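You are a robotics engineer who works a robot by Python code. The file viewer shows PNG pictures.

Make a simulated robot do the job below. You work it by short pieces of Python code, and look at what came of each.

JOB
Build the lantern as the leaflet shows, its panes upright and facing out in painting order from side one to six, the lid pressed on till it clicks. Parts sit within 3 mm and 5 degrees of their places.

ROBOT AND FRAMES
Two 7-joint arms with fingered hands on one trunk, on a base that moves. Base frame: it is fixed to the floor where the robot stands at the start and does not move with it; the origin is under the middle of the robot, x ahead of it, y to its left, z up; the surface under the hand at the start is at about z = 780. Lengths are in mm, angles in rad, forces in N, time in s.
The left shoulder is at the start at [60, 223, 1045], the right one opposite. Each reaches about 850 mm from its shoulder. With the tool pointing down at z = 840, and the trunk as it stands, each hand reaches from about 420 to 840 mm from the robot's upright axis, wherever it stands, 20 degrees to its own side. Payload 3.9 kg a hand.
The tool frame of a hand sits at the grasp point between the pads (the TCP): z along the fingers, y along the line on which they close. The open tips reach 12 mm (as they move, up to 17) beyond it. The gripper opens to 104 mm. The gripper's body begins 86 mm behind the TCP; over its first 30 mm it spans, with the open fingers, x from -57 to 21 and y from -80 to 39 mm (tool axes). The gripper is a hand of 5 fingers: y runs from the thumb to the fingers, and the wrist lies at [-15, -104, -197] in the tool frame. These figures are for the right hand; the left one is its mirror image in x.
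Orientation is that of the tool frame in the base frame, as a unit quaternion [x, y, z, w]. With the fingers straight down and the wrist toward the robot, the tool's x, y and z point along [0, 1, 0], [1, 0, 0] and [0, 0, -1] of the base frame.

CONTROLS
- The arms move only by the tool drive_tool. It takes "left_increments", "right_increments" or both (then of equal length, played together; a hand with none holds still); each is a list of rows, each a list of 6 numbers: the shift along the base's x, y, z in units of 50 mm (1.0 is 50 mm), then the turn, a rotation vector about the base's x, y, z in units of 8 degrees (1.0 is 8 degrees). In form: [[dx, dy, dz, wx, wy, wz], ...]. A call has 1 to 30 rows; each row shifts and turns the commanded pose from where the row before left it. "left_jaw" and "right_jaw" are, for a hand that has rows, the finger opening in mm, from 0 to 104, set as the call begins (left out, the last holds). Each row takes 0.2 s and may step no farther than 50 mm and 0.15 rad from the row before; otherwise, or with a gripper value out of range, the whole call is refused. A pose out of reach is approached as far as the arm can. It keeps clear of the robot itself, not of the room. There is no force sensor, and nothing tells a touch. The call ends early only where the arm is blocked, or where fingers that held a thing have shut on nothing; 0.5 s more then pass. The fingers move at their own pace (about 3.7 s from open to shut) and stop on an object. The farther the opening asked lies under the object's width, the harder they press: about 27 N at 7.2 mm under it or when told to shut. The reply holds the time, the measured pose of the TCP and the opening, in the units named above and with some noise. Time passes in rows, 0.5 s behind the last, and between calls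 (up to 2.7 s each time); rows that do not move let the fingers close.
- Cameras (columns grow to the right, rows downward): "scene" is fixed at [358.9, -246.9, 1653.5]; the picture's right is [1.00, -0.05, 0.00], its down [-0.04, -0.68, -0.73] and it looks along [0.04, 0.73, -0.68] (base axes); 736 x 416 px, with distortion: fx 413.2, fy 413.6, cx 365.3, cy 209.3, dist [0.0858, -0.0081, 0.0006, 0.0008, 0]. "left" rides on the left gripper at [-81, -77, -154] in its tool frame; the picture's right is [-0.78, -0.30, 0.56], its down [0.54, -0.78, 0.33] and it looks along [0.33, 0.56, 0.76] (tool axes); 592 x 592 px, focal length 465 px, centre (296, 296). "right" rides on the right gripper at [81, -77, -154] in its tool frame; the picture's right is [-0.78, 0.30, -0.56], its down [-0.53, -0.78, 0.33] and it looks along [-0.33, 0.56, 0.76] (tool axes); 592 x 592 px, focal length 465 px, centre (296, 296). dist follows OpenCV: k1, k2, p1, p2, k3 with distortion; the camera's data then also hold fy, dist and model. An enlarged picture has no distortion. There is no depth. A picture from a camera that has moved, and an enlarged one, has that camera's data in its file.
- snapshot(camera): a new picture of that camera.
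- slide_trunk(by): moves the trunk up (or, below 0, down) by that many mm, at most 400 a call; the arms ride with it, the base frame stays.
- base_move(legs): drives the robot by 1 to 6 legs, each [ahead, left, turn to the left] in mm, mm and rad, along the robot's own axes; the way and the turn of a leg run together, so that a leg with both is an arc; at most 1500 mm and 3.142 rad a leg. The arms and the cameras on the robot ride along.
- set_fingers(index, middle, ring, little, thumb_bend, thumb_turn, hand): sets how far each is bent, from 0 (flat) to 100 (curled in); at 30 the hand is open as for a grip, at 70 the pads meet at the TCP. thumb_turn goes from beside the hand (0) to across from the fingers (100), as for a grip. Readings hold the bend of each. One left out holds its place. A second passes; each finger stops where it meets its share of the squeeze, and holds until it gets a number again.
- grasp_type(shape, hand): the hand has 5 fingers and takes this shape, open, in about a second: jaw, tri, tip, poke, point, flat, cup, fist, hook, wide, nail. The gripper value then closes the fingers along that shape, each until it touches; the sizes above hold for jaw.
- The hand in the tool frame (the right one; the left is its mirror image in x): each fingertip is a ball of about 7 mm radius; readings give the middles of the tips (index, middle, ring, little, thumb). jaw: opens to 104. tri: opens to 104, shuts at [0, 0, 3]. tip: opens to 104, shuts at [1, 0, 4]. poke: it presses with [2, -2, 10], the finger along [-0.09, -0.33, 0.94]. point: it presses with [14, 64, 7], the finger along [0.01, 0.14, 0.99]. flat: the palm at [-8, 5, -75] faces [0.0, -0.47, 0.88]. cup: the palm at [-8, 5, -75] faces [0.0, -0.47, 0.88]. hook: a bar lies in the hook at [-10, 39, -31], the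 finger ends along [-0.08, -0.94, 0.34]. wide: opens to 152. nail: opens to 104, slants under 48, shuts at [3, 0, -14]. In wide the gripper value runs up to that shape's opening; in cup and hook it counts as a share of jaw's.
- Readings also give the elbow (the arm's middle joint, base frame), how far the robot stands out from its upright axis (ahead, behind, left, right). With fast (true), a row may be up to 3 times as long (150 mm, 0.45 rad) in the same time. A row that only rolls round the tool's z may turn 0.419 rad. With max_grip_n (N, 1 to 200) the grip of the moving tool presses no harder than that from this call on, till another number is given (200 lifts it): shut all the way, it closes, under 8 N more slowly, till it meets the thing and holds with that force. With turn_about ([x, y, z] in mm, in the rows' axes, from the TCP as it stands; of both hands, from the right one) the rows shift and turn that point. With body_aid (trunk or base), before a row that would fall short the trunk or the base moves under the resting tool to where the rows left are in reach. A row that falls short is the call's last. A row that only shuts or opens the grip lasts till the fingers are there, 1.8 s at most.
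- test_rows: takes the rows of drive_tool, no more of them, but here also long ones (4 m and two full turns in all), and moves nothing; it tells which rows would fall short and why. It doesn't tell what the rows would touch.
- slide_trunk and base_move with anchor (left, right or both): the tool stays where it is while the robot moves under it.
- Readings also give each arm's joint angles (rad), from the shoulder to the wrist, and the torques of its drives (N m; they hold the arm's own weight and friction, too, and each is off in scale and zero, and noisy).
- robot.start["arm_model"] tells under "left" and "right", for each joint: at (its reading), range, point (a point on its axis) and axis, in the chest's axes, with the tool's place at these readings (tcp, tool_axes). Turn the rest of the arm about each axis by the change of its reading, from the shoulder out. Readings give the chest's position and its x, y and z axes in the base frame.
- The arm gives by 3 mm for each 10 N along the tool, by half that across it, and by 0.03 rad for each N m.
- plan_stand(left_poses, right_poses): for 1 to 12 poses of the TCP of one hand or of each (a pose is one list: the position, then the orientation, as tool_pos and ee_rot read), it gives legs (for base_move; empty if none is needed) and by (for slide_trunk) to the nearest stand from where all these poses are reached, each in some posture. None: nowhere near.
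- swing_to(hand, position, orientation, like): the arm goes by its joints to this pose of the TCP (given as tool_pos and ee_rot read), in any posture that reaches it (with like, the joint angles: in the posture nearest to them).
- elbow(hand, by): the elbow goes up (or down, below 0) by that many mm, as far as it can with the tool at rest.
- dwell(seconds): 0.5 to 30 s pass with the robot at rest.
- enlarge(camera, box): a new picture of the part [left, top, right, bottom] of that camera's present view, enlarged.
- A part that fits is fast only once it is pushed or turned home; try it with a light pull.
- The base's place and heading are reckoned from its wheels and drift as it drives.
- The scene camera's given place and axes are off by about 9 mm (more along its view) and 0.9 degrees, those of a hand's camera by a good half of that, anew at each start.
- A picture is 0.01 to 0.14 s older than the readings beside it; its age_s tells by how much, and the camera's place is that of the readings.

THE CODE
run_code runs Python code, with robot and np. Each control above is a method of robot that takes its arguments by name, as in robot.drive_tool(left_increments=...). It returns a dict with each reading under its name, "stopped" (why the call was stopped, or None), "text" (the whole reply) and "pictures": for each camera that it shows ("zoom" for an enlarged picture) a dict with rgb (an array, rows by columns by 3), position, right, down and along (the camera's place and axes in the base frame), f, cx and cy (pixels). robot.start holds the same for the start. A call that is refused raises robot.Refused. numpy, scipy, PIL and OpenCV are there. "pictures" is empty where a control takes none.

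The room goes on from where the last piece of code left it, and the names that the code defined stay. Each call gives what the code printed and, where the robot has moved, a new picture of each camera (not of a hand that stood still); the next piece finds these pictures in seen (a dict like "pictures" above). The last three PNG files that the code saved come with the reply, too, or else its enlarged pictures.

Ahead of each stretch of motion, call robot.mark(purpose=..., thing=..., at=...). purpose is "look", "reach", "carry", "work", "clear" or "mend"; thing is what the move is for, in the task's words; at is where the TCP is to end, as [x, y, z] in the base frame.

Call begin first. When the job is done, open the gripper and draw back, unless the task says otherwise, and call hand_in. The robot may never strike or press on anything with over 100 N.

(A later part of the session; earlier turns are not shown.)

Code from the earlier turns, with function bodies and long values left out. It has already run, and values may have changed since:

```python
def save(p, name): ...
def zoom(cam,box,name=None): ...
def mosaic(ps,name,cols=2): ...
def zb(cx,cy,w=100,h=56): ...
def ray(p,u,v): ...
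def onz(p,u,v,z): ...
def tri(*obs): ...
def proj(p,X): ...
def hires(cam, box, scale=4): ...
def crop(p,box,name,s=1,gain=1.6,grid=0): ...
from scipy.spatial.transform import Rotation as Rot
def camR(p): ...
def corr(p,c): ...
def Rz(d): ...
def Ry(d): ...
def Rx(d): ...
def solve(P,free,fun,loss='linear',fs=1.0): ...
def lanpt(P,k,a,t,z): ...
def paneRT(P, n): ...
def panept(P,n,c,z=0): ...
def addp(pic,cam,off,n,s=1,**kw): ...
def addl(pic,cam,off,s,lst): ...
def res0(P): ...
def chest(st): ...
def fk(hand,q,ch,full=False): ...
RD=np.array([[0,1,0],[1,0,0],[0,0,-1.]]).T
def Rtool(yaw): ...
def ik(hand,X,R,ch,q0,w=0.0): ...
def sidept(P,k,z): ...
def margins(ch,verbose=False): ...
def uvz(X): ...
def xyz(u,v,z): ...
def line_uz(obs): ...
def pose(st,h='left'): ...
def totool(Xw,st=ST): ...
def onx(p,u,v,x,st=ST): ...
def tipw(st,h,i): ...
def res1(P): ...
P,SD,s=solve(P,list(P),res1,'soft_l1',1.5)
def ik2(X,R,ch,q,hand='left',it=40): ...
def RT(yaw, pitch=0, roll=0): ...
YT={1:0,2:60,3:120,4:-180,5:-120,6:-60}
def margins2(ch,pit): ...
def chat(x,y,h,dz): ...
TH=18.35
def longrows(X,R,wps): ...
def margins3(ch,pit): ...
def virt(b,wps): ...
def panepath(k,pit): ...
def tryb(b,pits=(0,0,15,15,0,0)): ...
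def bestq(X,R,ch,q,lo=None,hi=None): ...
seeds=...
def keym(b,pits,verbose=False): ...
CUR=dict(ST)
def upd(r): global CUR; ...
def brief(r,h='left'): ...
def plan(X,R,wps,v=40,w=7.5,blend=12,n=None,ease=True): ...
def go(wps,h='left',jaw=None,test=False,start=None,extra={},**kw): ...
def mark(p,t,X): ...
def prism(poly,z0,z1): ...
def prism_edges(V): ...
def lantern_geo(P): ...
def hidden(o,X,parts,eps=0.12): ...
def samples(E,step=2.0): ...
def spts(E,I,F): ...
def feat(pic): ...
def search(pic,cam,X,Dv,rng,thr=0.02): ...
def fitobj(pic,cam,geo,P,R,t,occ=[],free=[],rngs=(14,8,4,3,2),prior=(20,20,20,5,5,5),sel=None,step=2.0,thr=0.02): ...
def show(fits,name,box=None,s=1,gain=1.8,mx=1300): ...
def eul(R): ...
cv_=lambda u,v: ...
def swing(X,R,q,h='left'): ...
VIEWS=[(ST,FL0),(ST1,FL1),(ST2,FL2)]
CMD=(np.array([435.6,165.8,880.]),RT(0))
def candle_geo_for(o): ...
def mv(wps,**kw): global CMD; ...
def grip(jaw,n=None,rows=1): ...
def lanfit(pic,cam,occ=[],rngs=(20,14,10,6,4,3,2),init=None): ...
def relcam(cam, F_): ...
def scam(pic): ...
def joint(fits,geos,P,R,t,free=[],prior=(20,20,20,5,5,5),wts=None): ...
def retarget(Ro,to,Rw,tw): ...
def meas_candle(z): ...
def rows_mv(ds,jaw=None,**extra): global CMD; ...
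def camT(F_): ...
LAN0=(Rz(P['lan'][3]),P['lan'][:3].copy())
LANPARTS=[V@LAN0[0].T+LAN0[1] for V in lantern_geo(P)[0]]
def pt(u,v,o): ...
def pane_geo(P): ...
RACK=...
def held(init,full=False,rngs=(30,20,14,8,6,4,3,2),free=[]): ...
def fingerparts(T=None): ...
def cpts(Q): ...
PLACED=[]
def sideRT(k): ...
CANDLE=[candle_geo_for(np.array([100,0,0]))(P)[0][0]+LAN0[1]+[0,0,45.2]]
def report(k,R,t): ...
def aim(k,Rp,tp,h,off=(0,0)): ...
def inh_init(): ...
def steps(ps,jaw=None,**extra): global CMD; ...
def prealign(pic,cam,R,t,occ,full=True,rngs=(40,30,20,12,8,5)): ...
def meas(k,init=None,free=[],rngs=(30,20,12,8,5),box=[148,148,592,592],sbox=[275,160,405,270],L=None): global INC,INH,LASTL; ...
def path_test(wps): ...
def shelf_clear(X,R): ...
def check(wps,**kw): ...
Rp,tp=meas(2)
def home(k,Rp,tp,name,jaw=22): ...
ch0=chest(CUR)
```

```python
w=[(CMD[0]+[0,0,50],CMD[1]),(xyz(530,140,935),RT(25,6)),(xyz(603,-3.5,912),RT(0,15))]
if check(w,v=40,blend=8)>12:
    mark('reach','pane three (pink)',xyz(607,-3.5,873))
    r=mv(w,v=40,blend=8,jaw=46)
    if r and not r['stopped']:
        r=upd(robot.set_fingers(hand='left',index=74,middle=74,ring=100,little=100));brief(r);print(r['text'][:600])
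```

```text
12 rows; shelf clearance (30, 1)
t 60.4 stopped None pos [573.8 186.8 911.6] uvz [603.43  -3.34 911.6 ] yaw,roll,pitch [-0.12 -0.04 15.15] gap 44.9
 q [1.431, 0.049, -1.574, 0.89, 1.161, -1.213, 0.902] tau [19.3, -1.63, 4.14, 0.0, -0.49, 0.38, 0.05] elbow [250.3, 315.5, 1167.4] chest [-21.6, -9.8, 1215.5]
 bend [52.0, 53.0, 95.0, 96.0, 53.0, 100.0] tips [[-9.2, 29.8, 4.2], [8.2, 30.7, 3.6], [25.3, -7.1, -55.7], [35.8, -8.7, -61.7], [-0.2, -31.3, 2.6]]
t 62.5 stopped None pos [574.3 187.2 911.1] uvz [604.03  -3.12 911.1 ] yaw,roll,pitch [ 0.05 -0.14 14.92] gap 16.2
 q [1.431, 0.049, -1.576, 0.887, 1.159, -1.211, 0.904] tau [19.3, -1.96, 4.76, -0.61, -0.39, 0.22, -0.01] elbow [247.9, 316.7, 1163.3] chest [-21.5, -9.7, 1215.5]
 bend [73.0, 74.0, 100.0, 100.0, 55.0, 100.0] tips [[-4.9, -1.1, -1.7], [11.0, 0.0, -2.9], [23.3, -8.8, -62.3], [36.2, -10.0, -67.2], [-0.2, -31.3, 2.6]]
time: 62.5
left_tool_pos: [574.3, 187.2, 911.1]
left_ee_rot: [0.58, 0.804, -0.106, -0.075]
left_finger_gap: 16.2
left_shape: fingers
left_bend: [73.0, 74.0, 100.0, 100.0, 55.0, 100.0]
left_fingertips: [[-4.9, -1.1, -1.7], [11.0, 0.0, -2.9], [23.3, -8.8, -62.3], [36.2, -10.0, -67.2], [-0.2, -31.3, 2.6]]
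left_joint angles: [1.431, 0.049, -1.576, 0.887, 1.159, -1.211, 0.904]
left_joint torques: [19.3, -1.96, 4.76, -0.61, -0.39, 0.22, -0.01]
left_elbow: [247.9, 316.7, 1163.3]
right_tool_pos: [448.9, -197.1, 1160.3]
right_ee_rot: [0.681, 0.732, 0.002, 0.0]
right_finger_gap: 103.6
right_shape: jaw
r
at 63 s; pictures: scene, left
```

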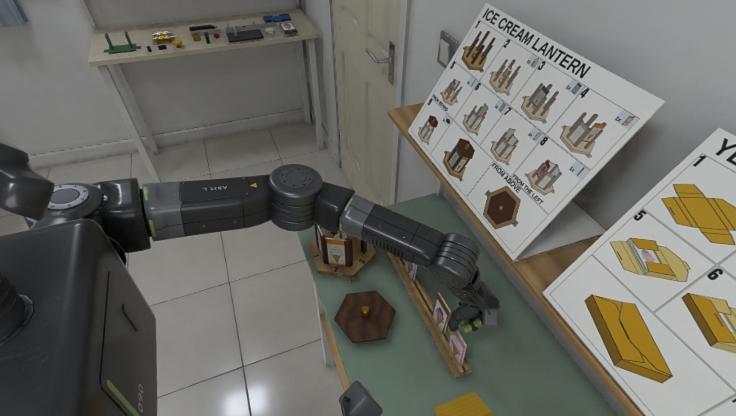

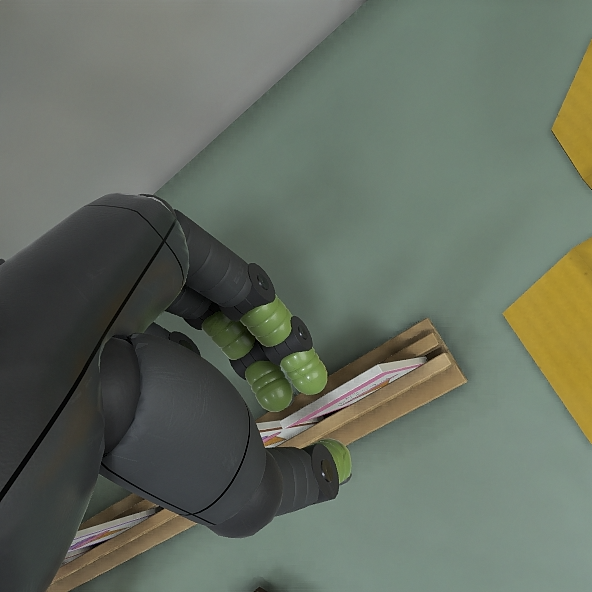

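```python
def pitched_pick(name,pit,roll=0,depth=13.5):
    tp_=np.array(CUR['left_fingertips']);f=0.68*tp_[0]+0.32*tp_[1];f[0]=2.0
    R=RT(0,pit,roll);v=uvz(RACK[name][1])[1]
    return xyz(609.7,v,885.5-depth)-R@f,R
g=pitched_pick('pink',15);print(uvz(g[0]))
r=mv([(g[0]+[0,0,27],g[1]),g],v=14,blend=3)
if r and not r['stopped']:
    r=upd(robot.set_fingers(hand='left',thumb_bend=70));brief(r)
crop(zoom('left',[200,290,460,500]),[0,0,592,592],'z1.png',s=2);crop(zoom('scene',[410,300,510,380]),[100,0,636,416],'z2.png',s=2.2)
```

```text
[609.88  -4.5  869.79]
t 64.0 stopped None pos [580.4 188.7 870.6] uvz [610.29  -3.62 870.6 ] yaw,roll,pitch [ 0.05 -0.14 14.92] gap 14.3
 q [1.361, -0.005, -1.58, 0.759, 1.131, -1.134, 0.853] tau [19.88, -1.44, 3.54, 0.44, -0.41, 0.3, 0.03] elbow [251.1, 295.9, 1141.6] chest [-21.5, -9.9, 1215.5]
 bend [74.0, 74.0, 100.0, 100.0, 57.0, 100.0] tips [[-4.5, -2.3, -3.1], [11.4, -0.6, -3.3], [23.3, -8.8, -62.3], [36.2, -10.0, -67.2], [-0.2, -31.3, 2.6]]
t 65.2 stopped None pos [581.9 189.5 871. ] uvz [611.97  -3.33 871.  ] yaw,roll,pitch [ 0.05 -0.14 14.92] gap 0.0
 q [1.363, -0.005, -1.578, 0.756, 1.133, -1.134, 0.85] tau [18.93, -2.15, 3.61, -0.44, -0.27, 0.26, 0.0] elbow [251.1, 295.9, 1141.6] chest [-21.8, -9.9, 1215.5]
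 bend [73.0, 73.0, 100.0, 100.0, 70.0, 100.0] tips [[-5.7, 0.7, -1.2], [10.1, 1.6, -2.8], [23.3, -8.8, -62.3], [36.2, -10.0, -67.2], [-1.0, -12.3, 4.0]]
at 65 s; pictures: scene, left, z1.png, z2.png
```

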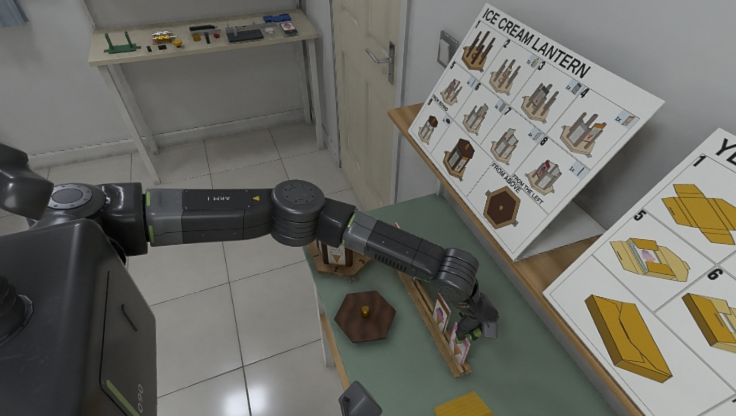

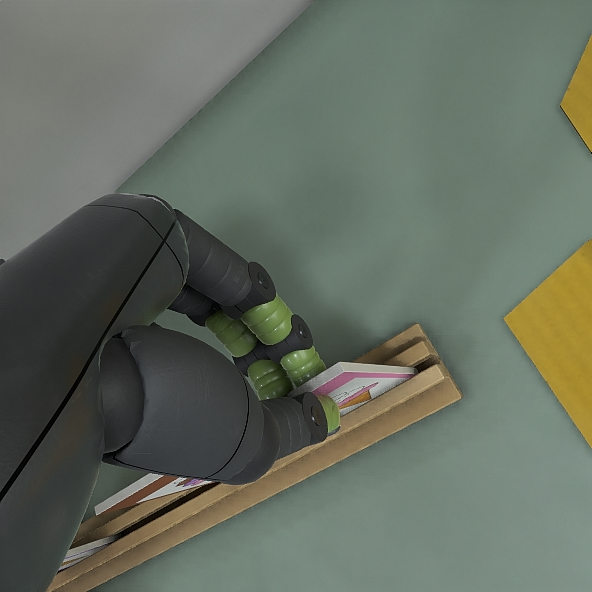

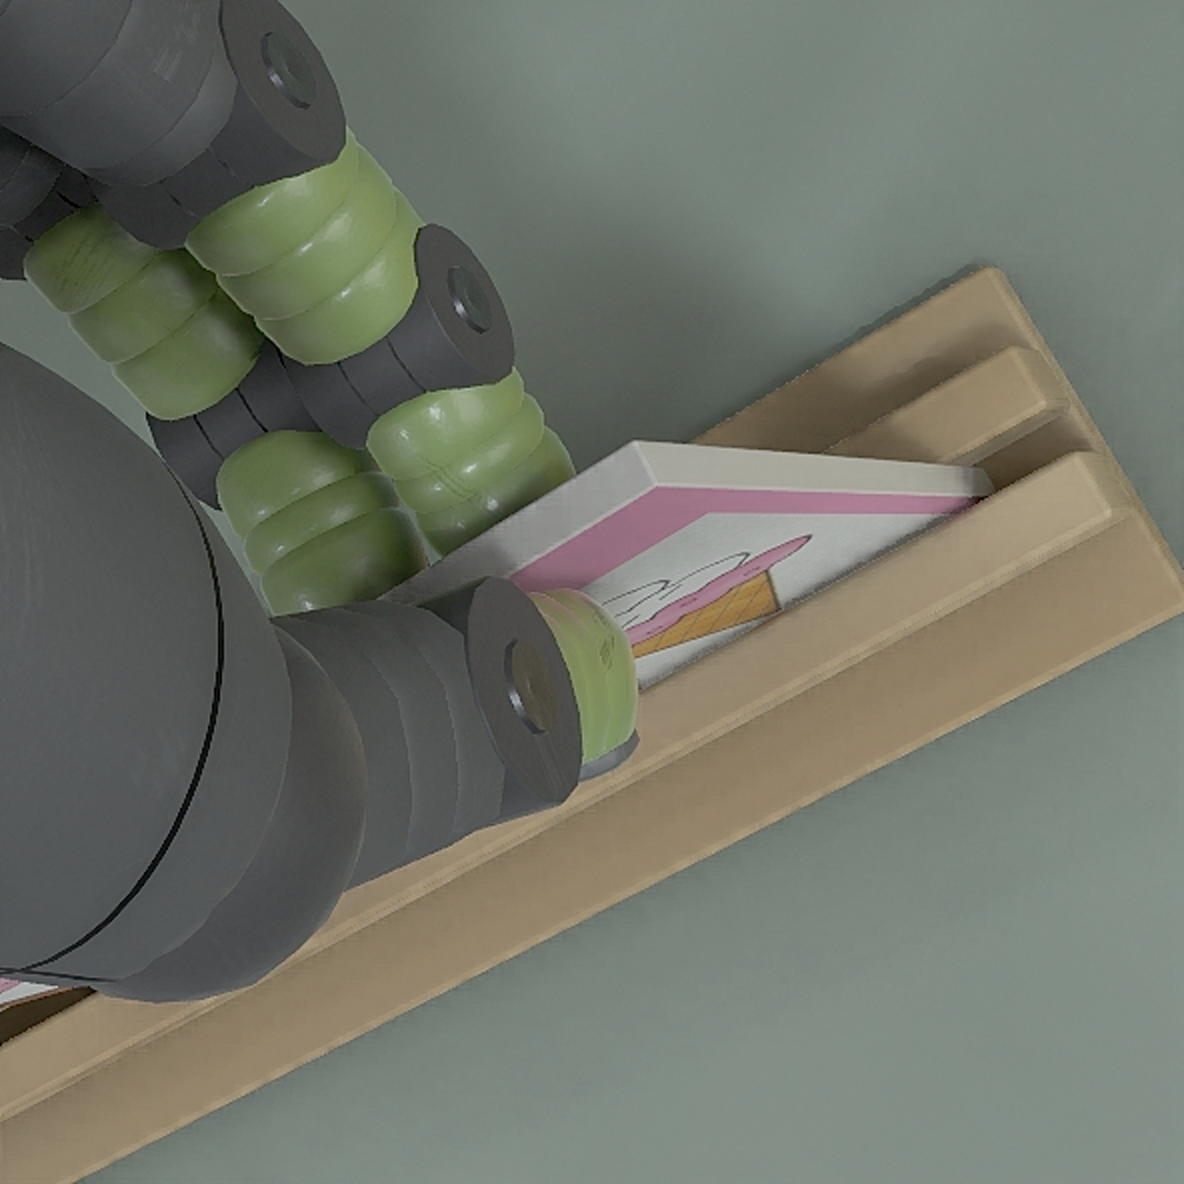

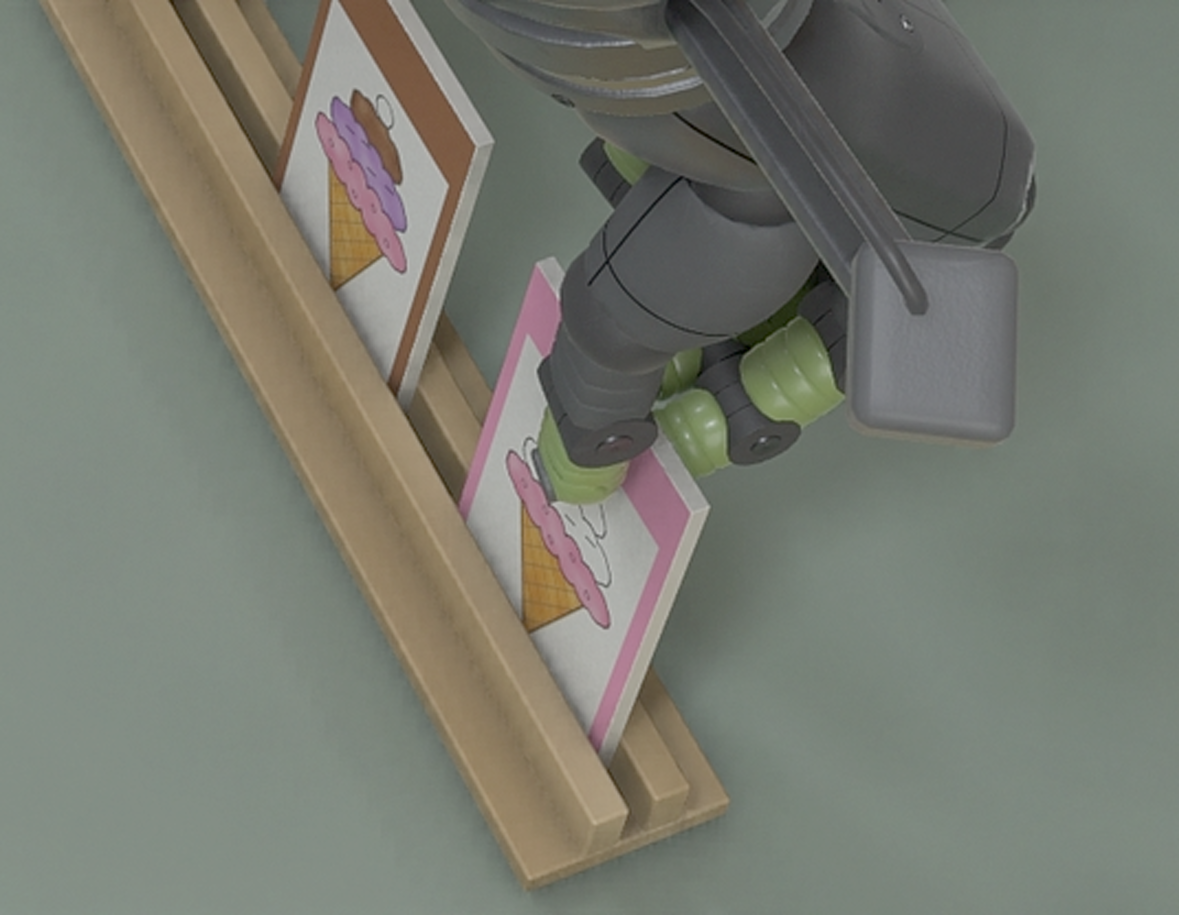

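```python
PIN=np.array([2.0,-5.5,1.0])
def at_pinch(X,R): return (np.array(X)-R@PIN,R)
w=[(CMD[0]+xyz(-2,0,34),RT(0,15)),at_pinch(xyz(520,70,975),RT(25,17)),at_pinch(xyz(480,230,1008),RT(85,18)),at_pinch(sidept(P,3,1000),RT(120,18))]
if check(w,v=34,blend=7)>12:
    mark('carry','pane three (pink)',sidept(P,3,880))
    r=mv(w,v=34,blend=7)
crop(zoom('left',[200,290,460,500]),[0,0,592,592],'z1.png',s=2);crop(zoom('scene',[295,155,425,265]),[100,0,636,416],'z2.png',s=2.2)
```

```text
19 rows; shelf clearance (35, 0)
t 70.2 stopped None pos [359.7 478.3 998. ] uvz [491.99 340.74 998.  ] yaw,roll,pitch [120.08  -0.17  17.86] gap 0.4
 q [1.599, 0.848, -1.59, 1.478, 1.436, -1.864, 2.693] tau [15.77, -1.49, 5.43, -0.99, -0.24, -0.51, 0.09] elbow [82.9, 509.5, 1222.2] chest [-22.3, -9.0, 1218.9]
 bend [73.0, 73.0, 100.0, 100.0, 70.0, 100.0] tips [[-6.3, 0.8, -0.3], [11.1, 1.0, -3.0], [23.3, -8.8, -62.3], [36.2, -10.0, -67.2], [0.4, -11.9, 4.1]]
at 70 s; pictures: scene, left, z1.png, z2.png
```

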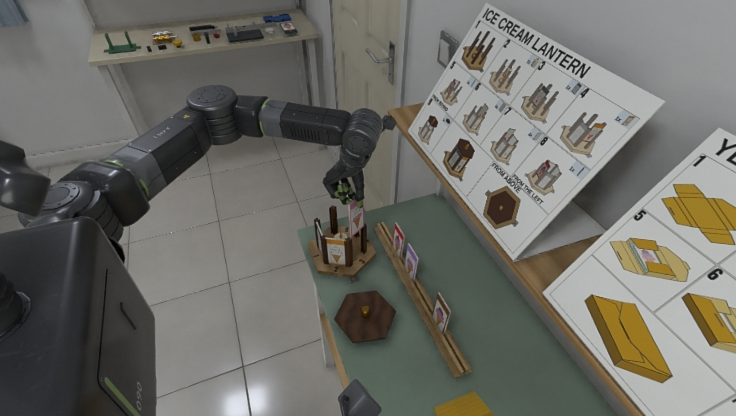

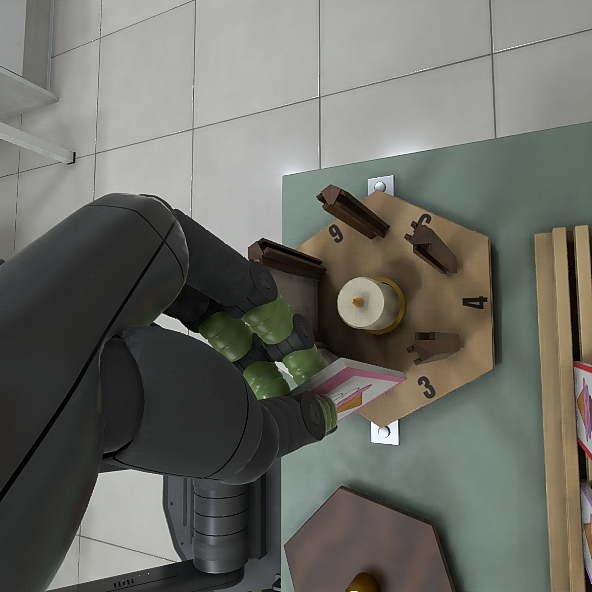

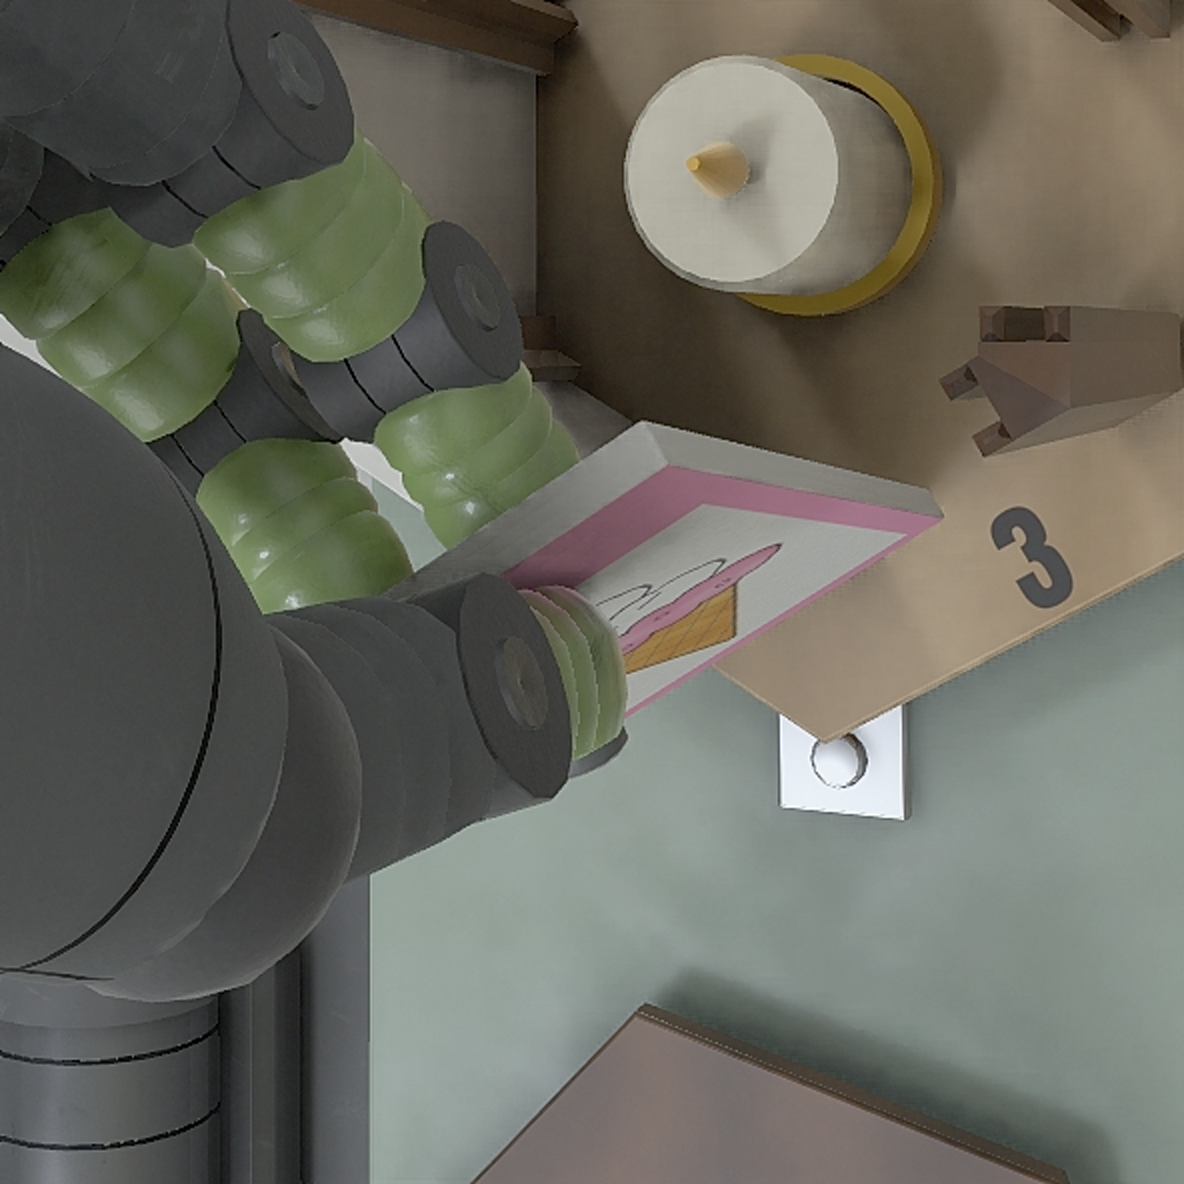

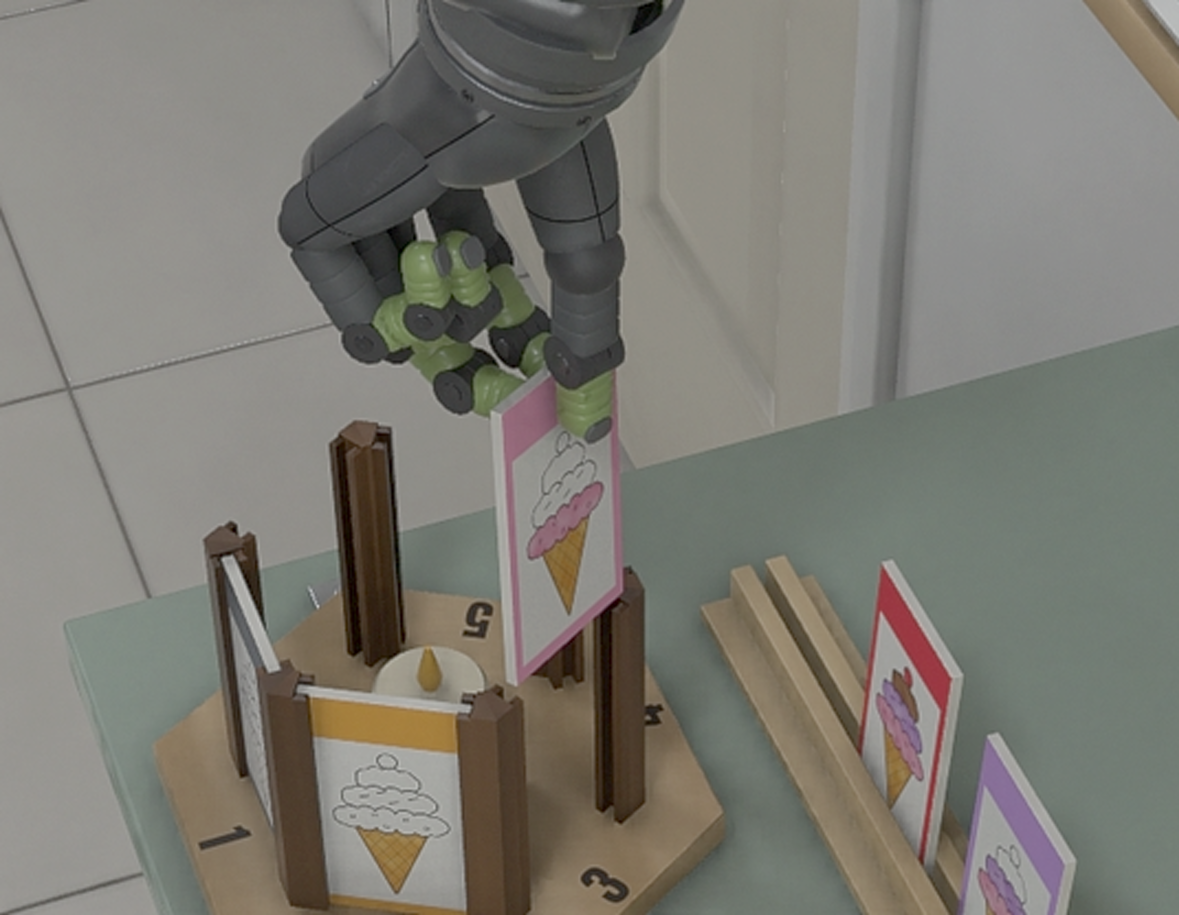

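```python
_pg=pane_geo
def pane_geo_full(P):
    parts,E=_pg(P);T,W,H=P['T']/2,P['W']/2,P['Hp']
    return parts,np.concatenate([E,[[[T,y,z],[-T,y,z]] for y in (-W,W) for z in (0,-H)]])
def manual_init(pic,pts,R_,t_,sc=1):
    c=corr(pic,P['cl']);idx=[i for i,p in enumerate(pts) if p is not None];uv=np.array([pts[i] for i in idx])/sc
    rt=lambda Q:(Rot.from_rotvec(np.radians(Q['d'][3:])).as_matrix()@R_,t_+Q['d'][:3])
    Q,_,s=solve({'d':np.zeros(6)},['d'],lambda Q:np.r_[(proj(c,cpts(P)[idx]@rt(Q)[0].T+rt(Q)[1])-uv).ravel(),Q['d']/[5,5,5,8,8,8]])
    print(Q['d'],s.fun[:-6]);return rt(Q)
Z=zoom('left',[200,290,460,500]);X,R=pose(CUR)
init=manual_init(Z,[(667,465),(942,517),None,(703,504),(909,534),None,(644,421),(929,490)],sideRT(3)[0],X+R@PIN+[0,0,13],2)
def meas(k,init=None,free=[],rngs=(20,12,8,5),box=[222,148,518,592],sbox=[285,160,415,270],L=None,srng=(4,3,2,2)):
    global INH,INC,LASTL,LASTC
    L=L or hires('left',box,4);LASTL=L;c=corr(L,P['cl']);fp=fingerparts()
    if init is None: init=(camR(c)@INC[0],c['position']+camR(c)@INC[1])
    init=prealign(L,c,*init,fp+LANPARTS+PLACED,rngs=rngs)
    pp=[pane_geo(P)[0][0]@init[0].T+init[1]]
    FL=lanfit(L,c,occ=fp+pp+PLACED+CANDLE,rngs=(30,24,16,10,6,4,3,2));VIEWS.append((dict(CUR),{k_:v for k_,v in FL.items() if k_ in('R','t')}))
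    A=LAN0[0]@FL['R'].T;tr=lambda X:(X-FL['t'])@A.T+LAN0[1];itr=lambda X:(X-LAN0[1])@A+FL['t']
    F1=fitobj(L,c,pane_geo_full,P,*init,occ=fp+[itr(v) for v in LANPARTS+PLACED],rngs=(4,3,2),step=0.8,prior=(5,5,5,4,4,4))
    F1['cam']=LASTC=relcam(c,FL);R,t=A@F1['R'],tr(F1['t']);print('hand',F1['N'],round(F1['rms'],2));report(k,R,t)
    S=zoom('scene',sbox)
    for rg in srng:
        F2=fitobj(S,scam(S),pane_geo_full,P,R,t,occ=[tr(v) for v in fp]+LANPARTS+PLACED,rngs=(rg,2),step=1,prior=(.3,.3,.3,.3,.3,.3))
        R,t,q_,e=joint([F1,F2],[pane_geo_full]*2,P,R,t,free)
    print('joint',F2['N'],q_,e);P.update(q_);report(k,R,t)
    X,Rt=pose(CUR);X,Rt=tr(X),A@Rt
    INH=(Rt.T@R,(t-X)@Rt);print(' in tool',INH[1],eul(Rz(180).T@RD@INH[0]),'true tcp - cmd',X-CMD[0])
    Rc=camR(F1['cam']);INC=(Rc.T@R,(t-F1['cam']['position'])@Rc)
    show([F1,FL],'z1.png',mx=1000);show([F2],'z2.png',box=[100,0,636,416],s=1.7)
    return R,t
Rp,tp=meas(3,init,rngs=(8,5))
```

```text
[-1.3   3.02 -1.32 -6.67 -1.    2.28] [ 0.43  0.37  1.47  0.76  0.04 -0.62 -0.55 -0.23 -0.45  0.12 -0.95 -0.39]
lantern [319.98 514.42 793.87] [-161.71    0.08    0.  ] (1574, 1690) 0.22
hand (538, 561) 0.35
 side 3 foot(out,right,up) [  9.92  -8.02 119.57] corners [array([ 11.44,  -7.88, 121.79]), array([  8.39,  -8.15, 117.35])] yaw,pitch,roll [ 3.65 -4.88 -4.74]
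joint (574, 575) {} 0.31
 side 3 foot(out,right,up) [  9.95  -7.9  120.03] corners [array([ 11.48,  -7.76, 122.27]), array([  8.42,  -8.03, 117.8 ])] yaw,pitch,roll [ 3.67 -4.86 -4.77]
 in tool [ -0.15  -7.63 -12.98] [ 3.61 12.94 -3.76] true tcp - cmd [ 0.93 -3.92 -1.36]
at 70 s; pictures: z1.png, z2.png
```

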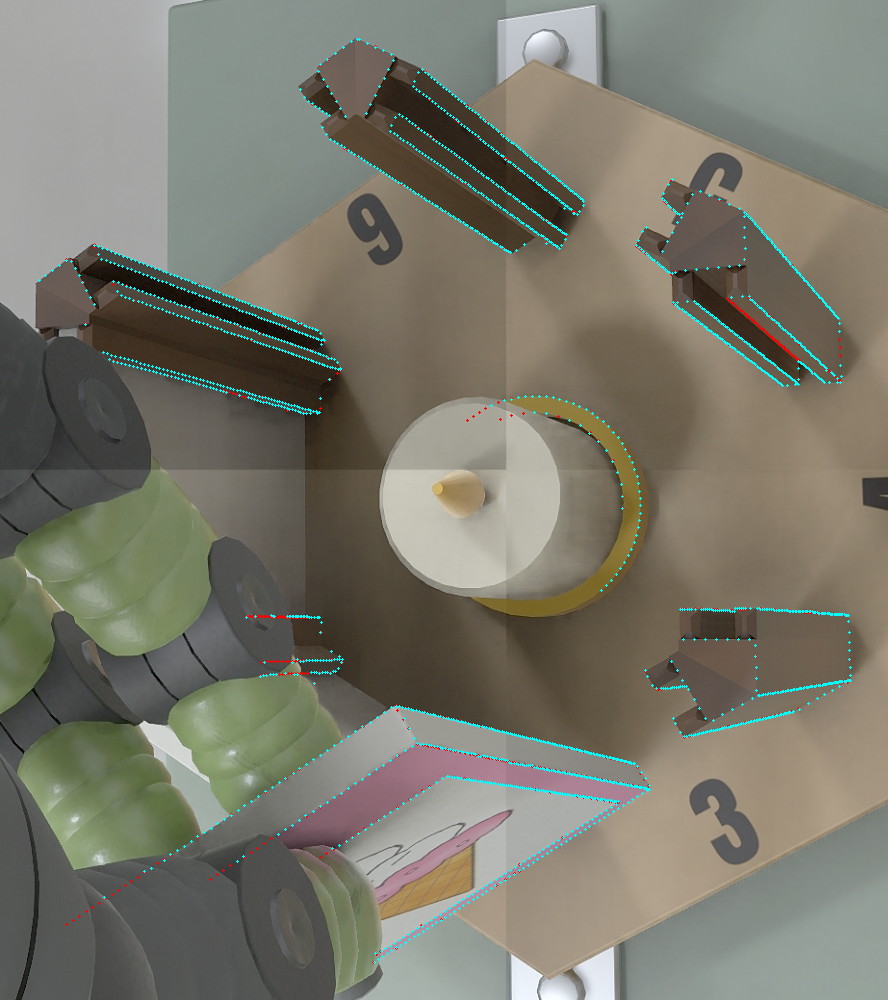

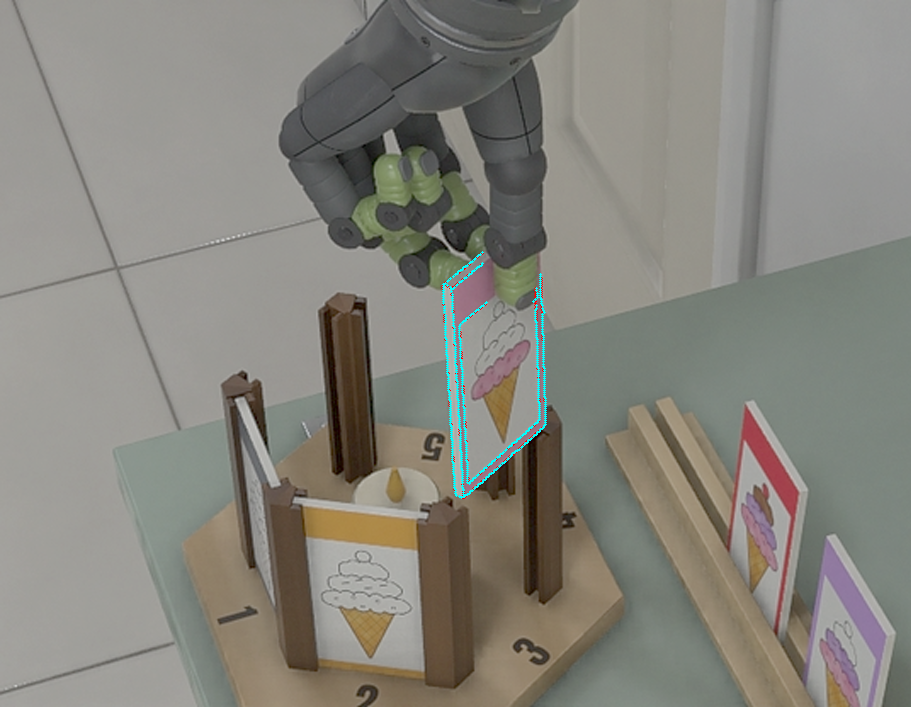

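```python
Zc=corr(Z,P['cl']);print('thumb IP',onx(Zc,260,342.5,-10,CUR),'iDIP',onx(Zc,478/2,297/2,-15,CUR))
print([shelf_clear(*aim(3,Rp,tp,h)) for h in (106,80,60,40,20,0)],Rot.from_matrix(Rz(-TH)@aim(3,Rp,tp,0)[1]@RD.T).as_euler('ZXY',degrees=True))
path_test([aim(3,Rp,tp,h) for h in (106,50,0)])
r=mv([aim(3,Rp,tp,107.0)],v=7,w=2.5)
Rp,tp=meas(3)
```

```text
thumb IP [-10.   -17.58 -12.54] iDIP [-15.    17.07  -6.32]
[(58, 6), (46, 6), (42, 6), (42, 6), (43, 6), (48, 6)] [116.34  -4.45  12.85]
every row is in reach
t 71.6 stopped None pos [361.3 481.3 988.2] uvz [494.45 343.08 988.2 ] yaw,roll,pitch [116.33  -4.78  12.89] gap 0.4
 q [1.632, 0.831, -1.674, 1.538, 1.354, -1.855, 2.712] tau [14.97, -0.79, 5.54, -0.8, -0.44, -0.37, 0.09] elbow [88.2, 507.0, 1223.7] chest [-24.0, -8.3, 1213.9]
 bend [73.0, 73.0, 100.0, 100.0, 70.0, 100.0] tips [[-6.3, 0.8, -0.3], [11.1, 1.0, -3.0], [23.3, -8.8, -62.3], [36.2, -10.0, -67.2], [0.4, -11.9, 4.1]]
lantern [321.28 515.11 793.88] [-161.65    0.14   -0.14] (1641, 1719) 0.2
hand (477, 568) 0.39
 side 3 foot(out,right,up) [  0.91   1.02 106.42] corners [array([  0.9 ,   1.02, 106.24]), array([  0.93,   1.02, 106.6 ])] yaw,pitch,roll [-0.03 -0.67  0.39]
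joint (541, 543) {} 1.24
 side 3 foot(out,right,up) [  0.57   0.6  108.69] corners [array([  0.62,   0.6 , 108.78]), array([  0.52,   0.6 , 108.61])] yaw,pitch,roll [ 0.1  -0.14 -0.17]
 in tool [ -0.28  -7.25 -12.5 ] [ 3.87 13.1  -3.88] true tcp - cmd [ 1.64 -3.67  0.39]
at 72 s; pictures: scene, left, z1.png, z2.png
```

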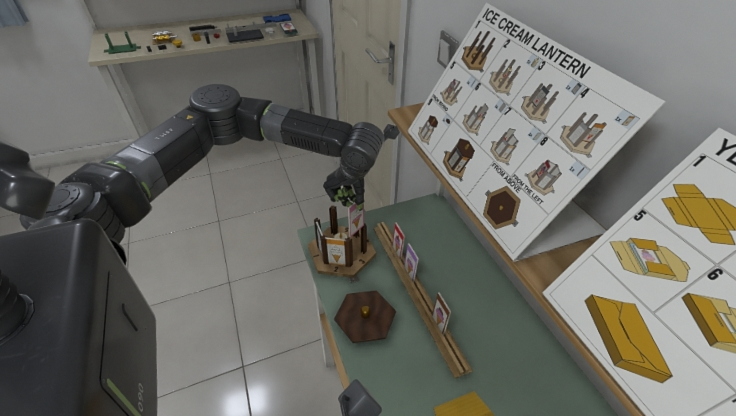

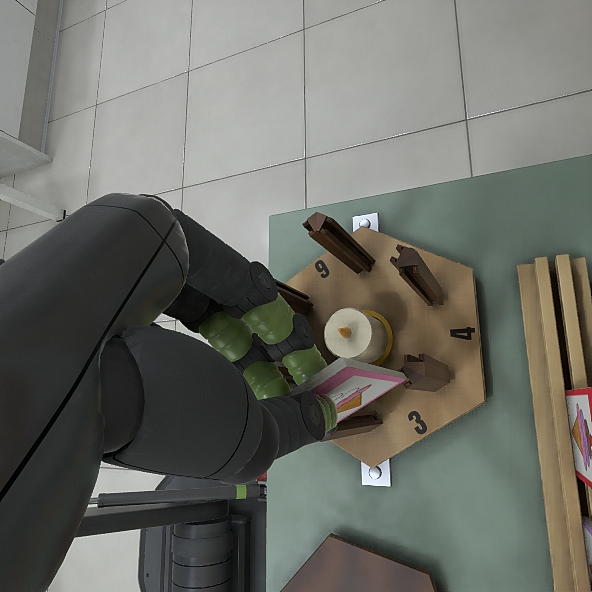

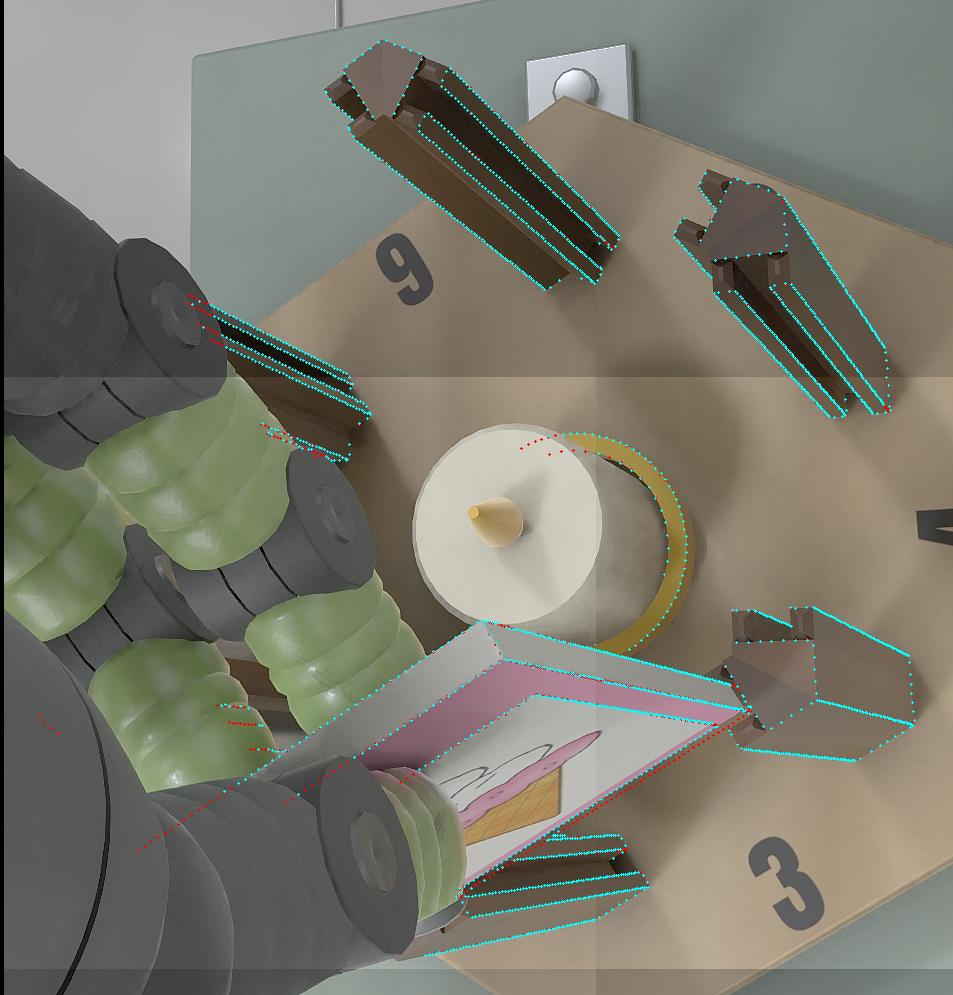

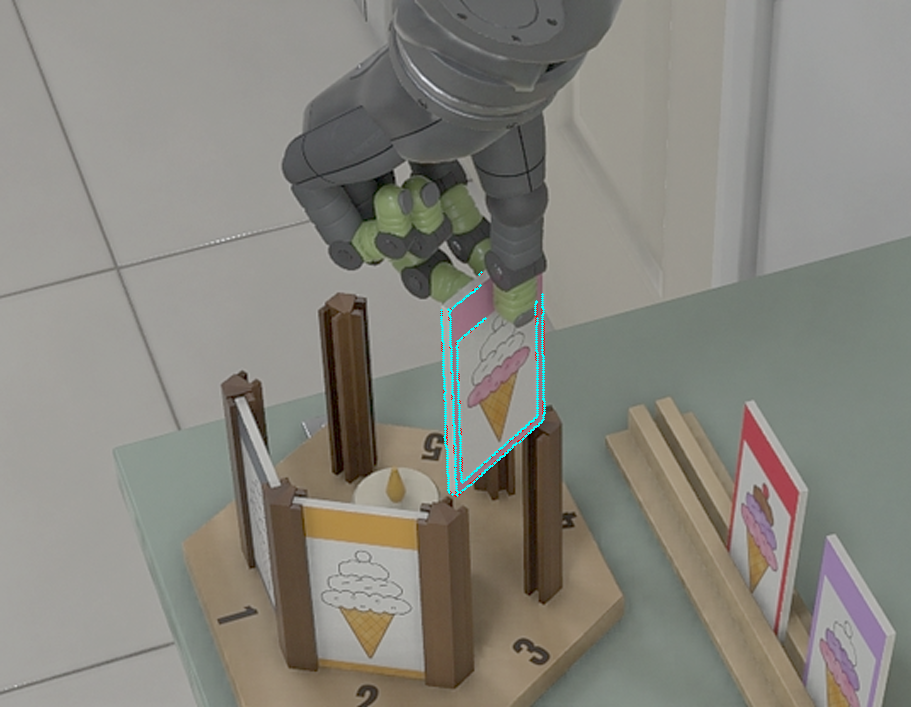

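```python
def meas(k,init=None,free=[],rngs=(12,8,5),box=[222,148,518,592],sbox=[285,160,415,270],L=None,srng=(4,3,2,2)):
    global INH,INC,LASTL,LASTC
    L=L or hires('left',box,4);LASTL=L;c=corr(L,P['cl']);fp=fingerparts()
    if init is None: init=(camR(c)@INC[0],c['position']+camR(c)@INC[1])
    if rngs: init=prealign(L,c,*init,fp+LANPARTS+PLACED,rngs=rngs)
    pp=[pane_geo(P)[0][0]@init[0].T+init[1]]
    FL=lanfit(L,c,occ=fp+pp+PLACED+CANDLE,rngs=(30,24,16,10,6,4,3,2));VIEWS.append((dict(CUR),{k_:v for k_,v in FL.items() if k_ in('R','t')}))
    A=LAN0[0]@FL['R'].T;tr=lambda X:(X-FL['t'])@A.T+LAN0[1]
    LASTC=relcam(c,FL);occ=[tr(v) for v in fp]+LANPARTS+PLACED
    F1=fitobj(L,LASTC,pane_geo_full,P,A@init[0],tr(init[1]),occ=occ,rngs=(4,3,2),step=0.8,prior=(5,5,5,4,4,4))
    R,t=F1['R'],F1['t'];print('hand',F1['N'],round(F1['rms'],2));report(k,R,t)
    S=zoom('scene',sbox)
    for i,rg in enumerate(srng):
        if i>=2: F1=fitobj(L,LASTC,pane_geo_full,P,R,t,occ=occ,rngs=(3,2),step=0.8,prior=(.3,.3,.3,.3,.3,.3))
        F2=fitobj(S,scam(S),pane_geo_full,P,R,t,occ=occ,rngs=(rg,2),step=1,prior=(.3,.3,.3,.3,.3,.3))
        R,t,q_,e=joint([F1,F2],[pane_geo_full]*2,P,R,t,free)
    print('joint',F1['N'],F2['N'],q_,e);P.update(q_);report(k,R,t)
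    X,Rt=pose(CUR);X,Rt=tr(X),A@Rt
    INH=(Rt.T@R,(t-X)@Rt);print(' in tool',INH[1],eul(Rz(180).T@RD@INH[0]),'true tcp - cmd',X-CMD[0])
    Rc=camR(LASTC);INC=(Rc.T@R,(t-LASTC['position'])@Rc)
    show([F1,FL],'z1.png',mx=900);show([F2],'z2.png',box=[100,0,636,416],s=1.7)
    return R,t
r=steps([aim(3,Rp,tp,h) for h in (106,103.5,101,98,94)])
Rp,tp=meas(3)
```

```text
t 72.9 stopped None pos [360.3 481.4 973.8] uvz [493.53 343.49 973.8 ] yaw,roll,pitch [116.33  -4.78  12.89] gap 0.4
 q [1.602, 0.831, -1.679, 1.541, 1.34, -1.831, 2.724] tau [15.27, -0.56, 5.73, -0.27, -0.37, -0.45, 0.06] elbow [89.9, 506.1, 1216.7] chest [-24.1, -8.2, 1213.9]
 bend [73.0, 73.0, 100.0, 100.0, 70.0, 100.0] tips [[-6.3, 0.8, -0.3], [11.1, 1.0, -3.0], [23.3, -8.8, -62.3], [36.2, -10.0, -67.2], [0.4, -11.9, 4.1]]
 cmd [359.85 479.97 973.1 ] err [0.45 1.43 0.7 ]
lantern [320.42 514.63 794.36] [-161.67    0.06   -0.15] (1549, 1597) 0.17
hand (461, 518) 0.39
 side 3 foot(out,right,up) [ 0.52 -0.02 90.86] corners [array([ 0.52, -0.02, 90.43]), array([ 0.51, -0.03, 91.3 ])] yaw,pitch,roll [ 0.   -0.69  0.93]
joint (516, 530) (496, 507) {} 0.29
 side 3 foot(out,right,up) [ 0.14 -0.49 93.48] corners [array([ 0.21, -0.49, 93.34]), array([ 0.07, -0.49, 93.62])] yaw,pitch,roll [ 0.14 -0.08  0.29]
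 in tool [  1.71  -7.63 -12.18] [ 3.88 13.2  -3.49] true tcp - cmd [ 2.07 -2.78  0.23]
at 73 s; pictures: scene, left, z1.png, z2.png
```

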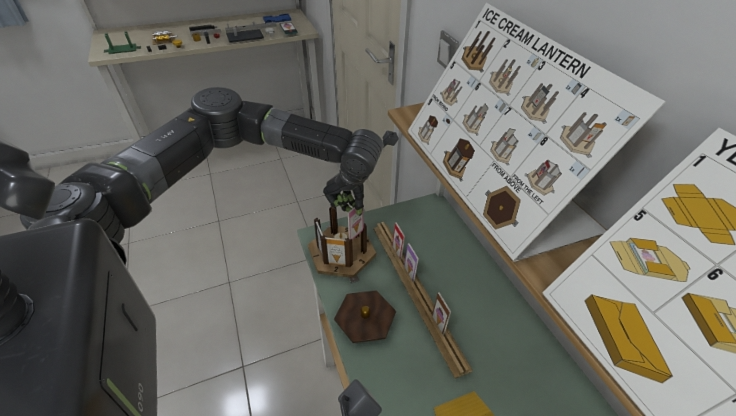

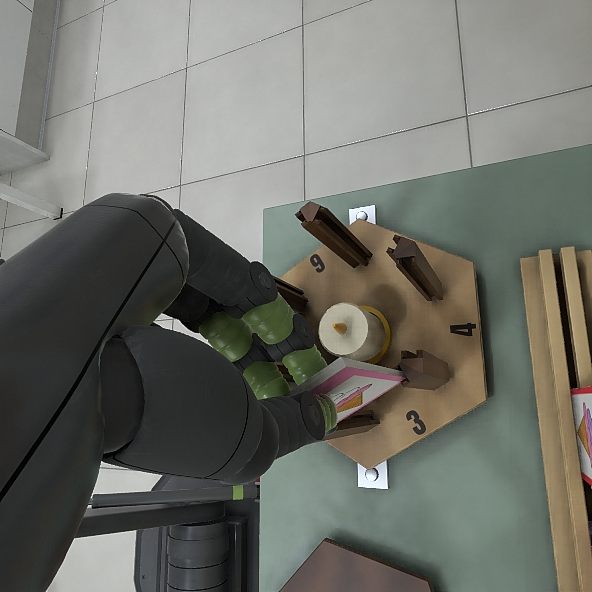

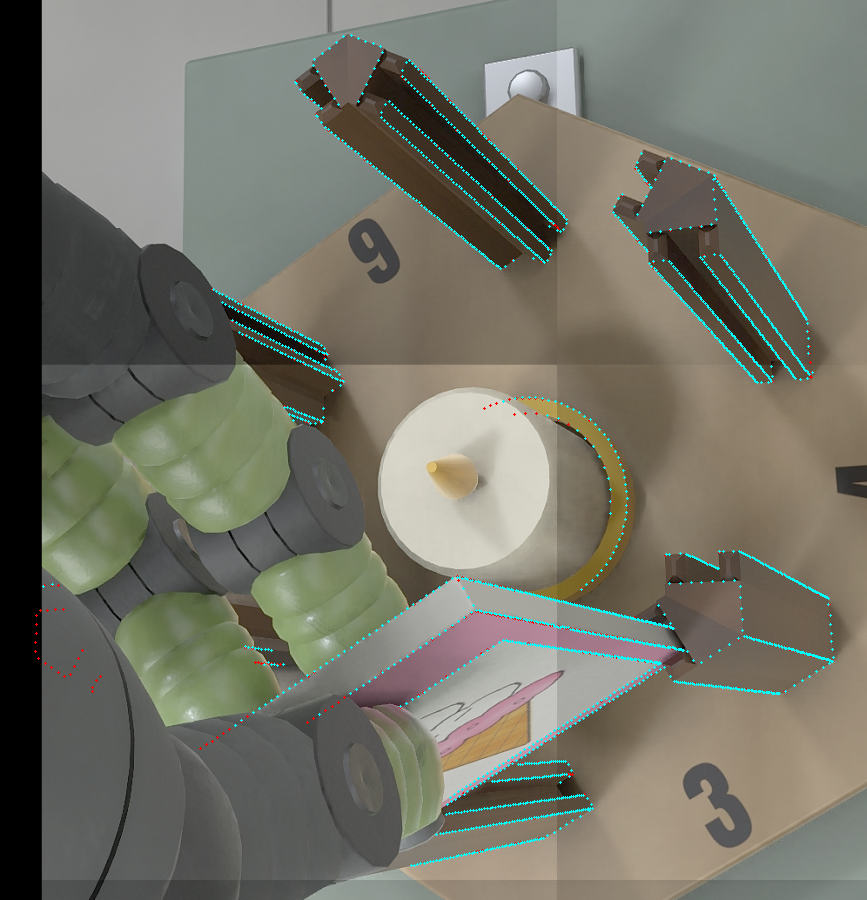

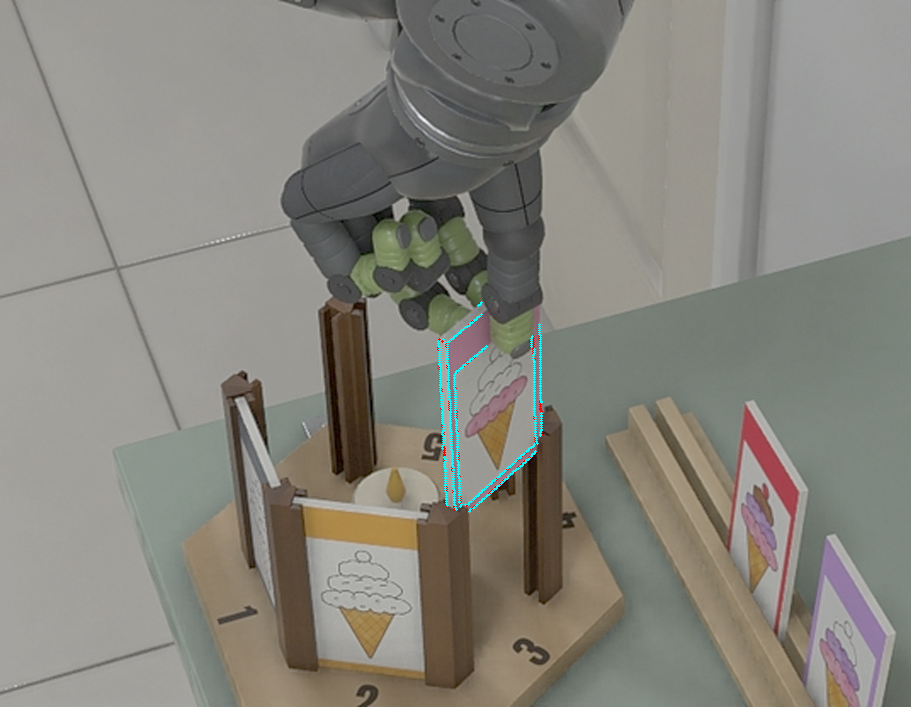

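```python
S=zoom('scene',[285,160,415,270]);sc_=scam(S)
Rt_=Rp@INH[0].T;Xt_=tp-Rt_@INH[1];fake={'left_tool_pos':Xt_,'left_ee_rot':Rot.from_matrix(Rt_).as_quat()}
lp=onx(sc_,100+345/1.7,288/1.7,51,fake);lw=Xt_+Rt_@lp
print('little PIP',lp,'rel. pane top',(lw-tp)@Rp)
if ((lw-tp)@Rp)[2]>13:
    r=steps([aim(3,Rp,tp,h) for h in (88,77,63,49,35,22,11,4,0.5,-1.0)])
    if r and not r['stopped']:
        mark('clear','pane three (pink)',CMD[0]+[0,0,50])
        r=upd(robot.set_fingers(hand='left',thumb_bend=54));brief(r)
crop(zoom('scene',[295,190,405,280]),[100,0,636,416],'z2.png',s=2.2)
```

```text
little PIP [ 51.     5.59 -49.3 ] rel. pane top [-24.56 -50.16  29.37]
t 75.1 stopped None pos [360.8 481.7 880.8] uvz [494.1  343.62 880.8 ] yaw,roll,pitch [116.3   -4.17  12.26] gap 0.5
 q [1.44, 0.782, -1.73, 1.45, 1.255, -1.663, 2.742] tau [15.32, -0.26, 5.53, -1.05, -0.78, -0.15, 0.15] elbow [97.2, 499.3, 1177.5] chest [-23.7, -8.3, 1216.2]
 bend [73.0, 73.0, 100.0, 100.0, 70.0, 100.0] tips [[-6.3, 0.8, -0.3], [11.1, 1.0, -3.0], [23.3, -8.8, -62.3], [36.2, -10.0, -67.2], [0.4, -11.9, 4.1]]
 cmd [360.47 480.68 878.62] err [0.33 1.02 2.18]
t 76.3 stopped None pos [360.6 482.8 879.1] uvz [494.26 344.73 879.1 ] yaw,roll,pitch [116.3   -4.17  12.26] gap 21.8
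 q [1.438, 0.782, -1.73, 1.449, 1.253, -1.662, 2.742] tau [16.76, -0.31, 5.34, -0.26, -0.34, -0.25, 0.0] elbow [97.2, 499.3, 1177.5] chest [-23.5, -7.8, 1216.2]
 bend [73.0, 73.0, 100.0, 100.0, 53.0, 100.0] tips [[-5.9, 2.2, 0.1], [11.1, 1.0, -3.0], [23.3, -8.8, -62.3], [36.2, -10.0, -67.2], [2.1, -33.7, 4.4]]
at 76 s; pictures: scene, left, z2.png
```

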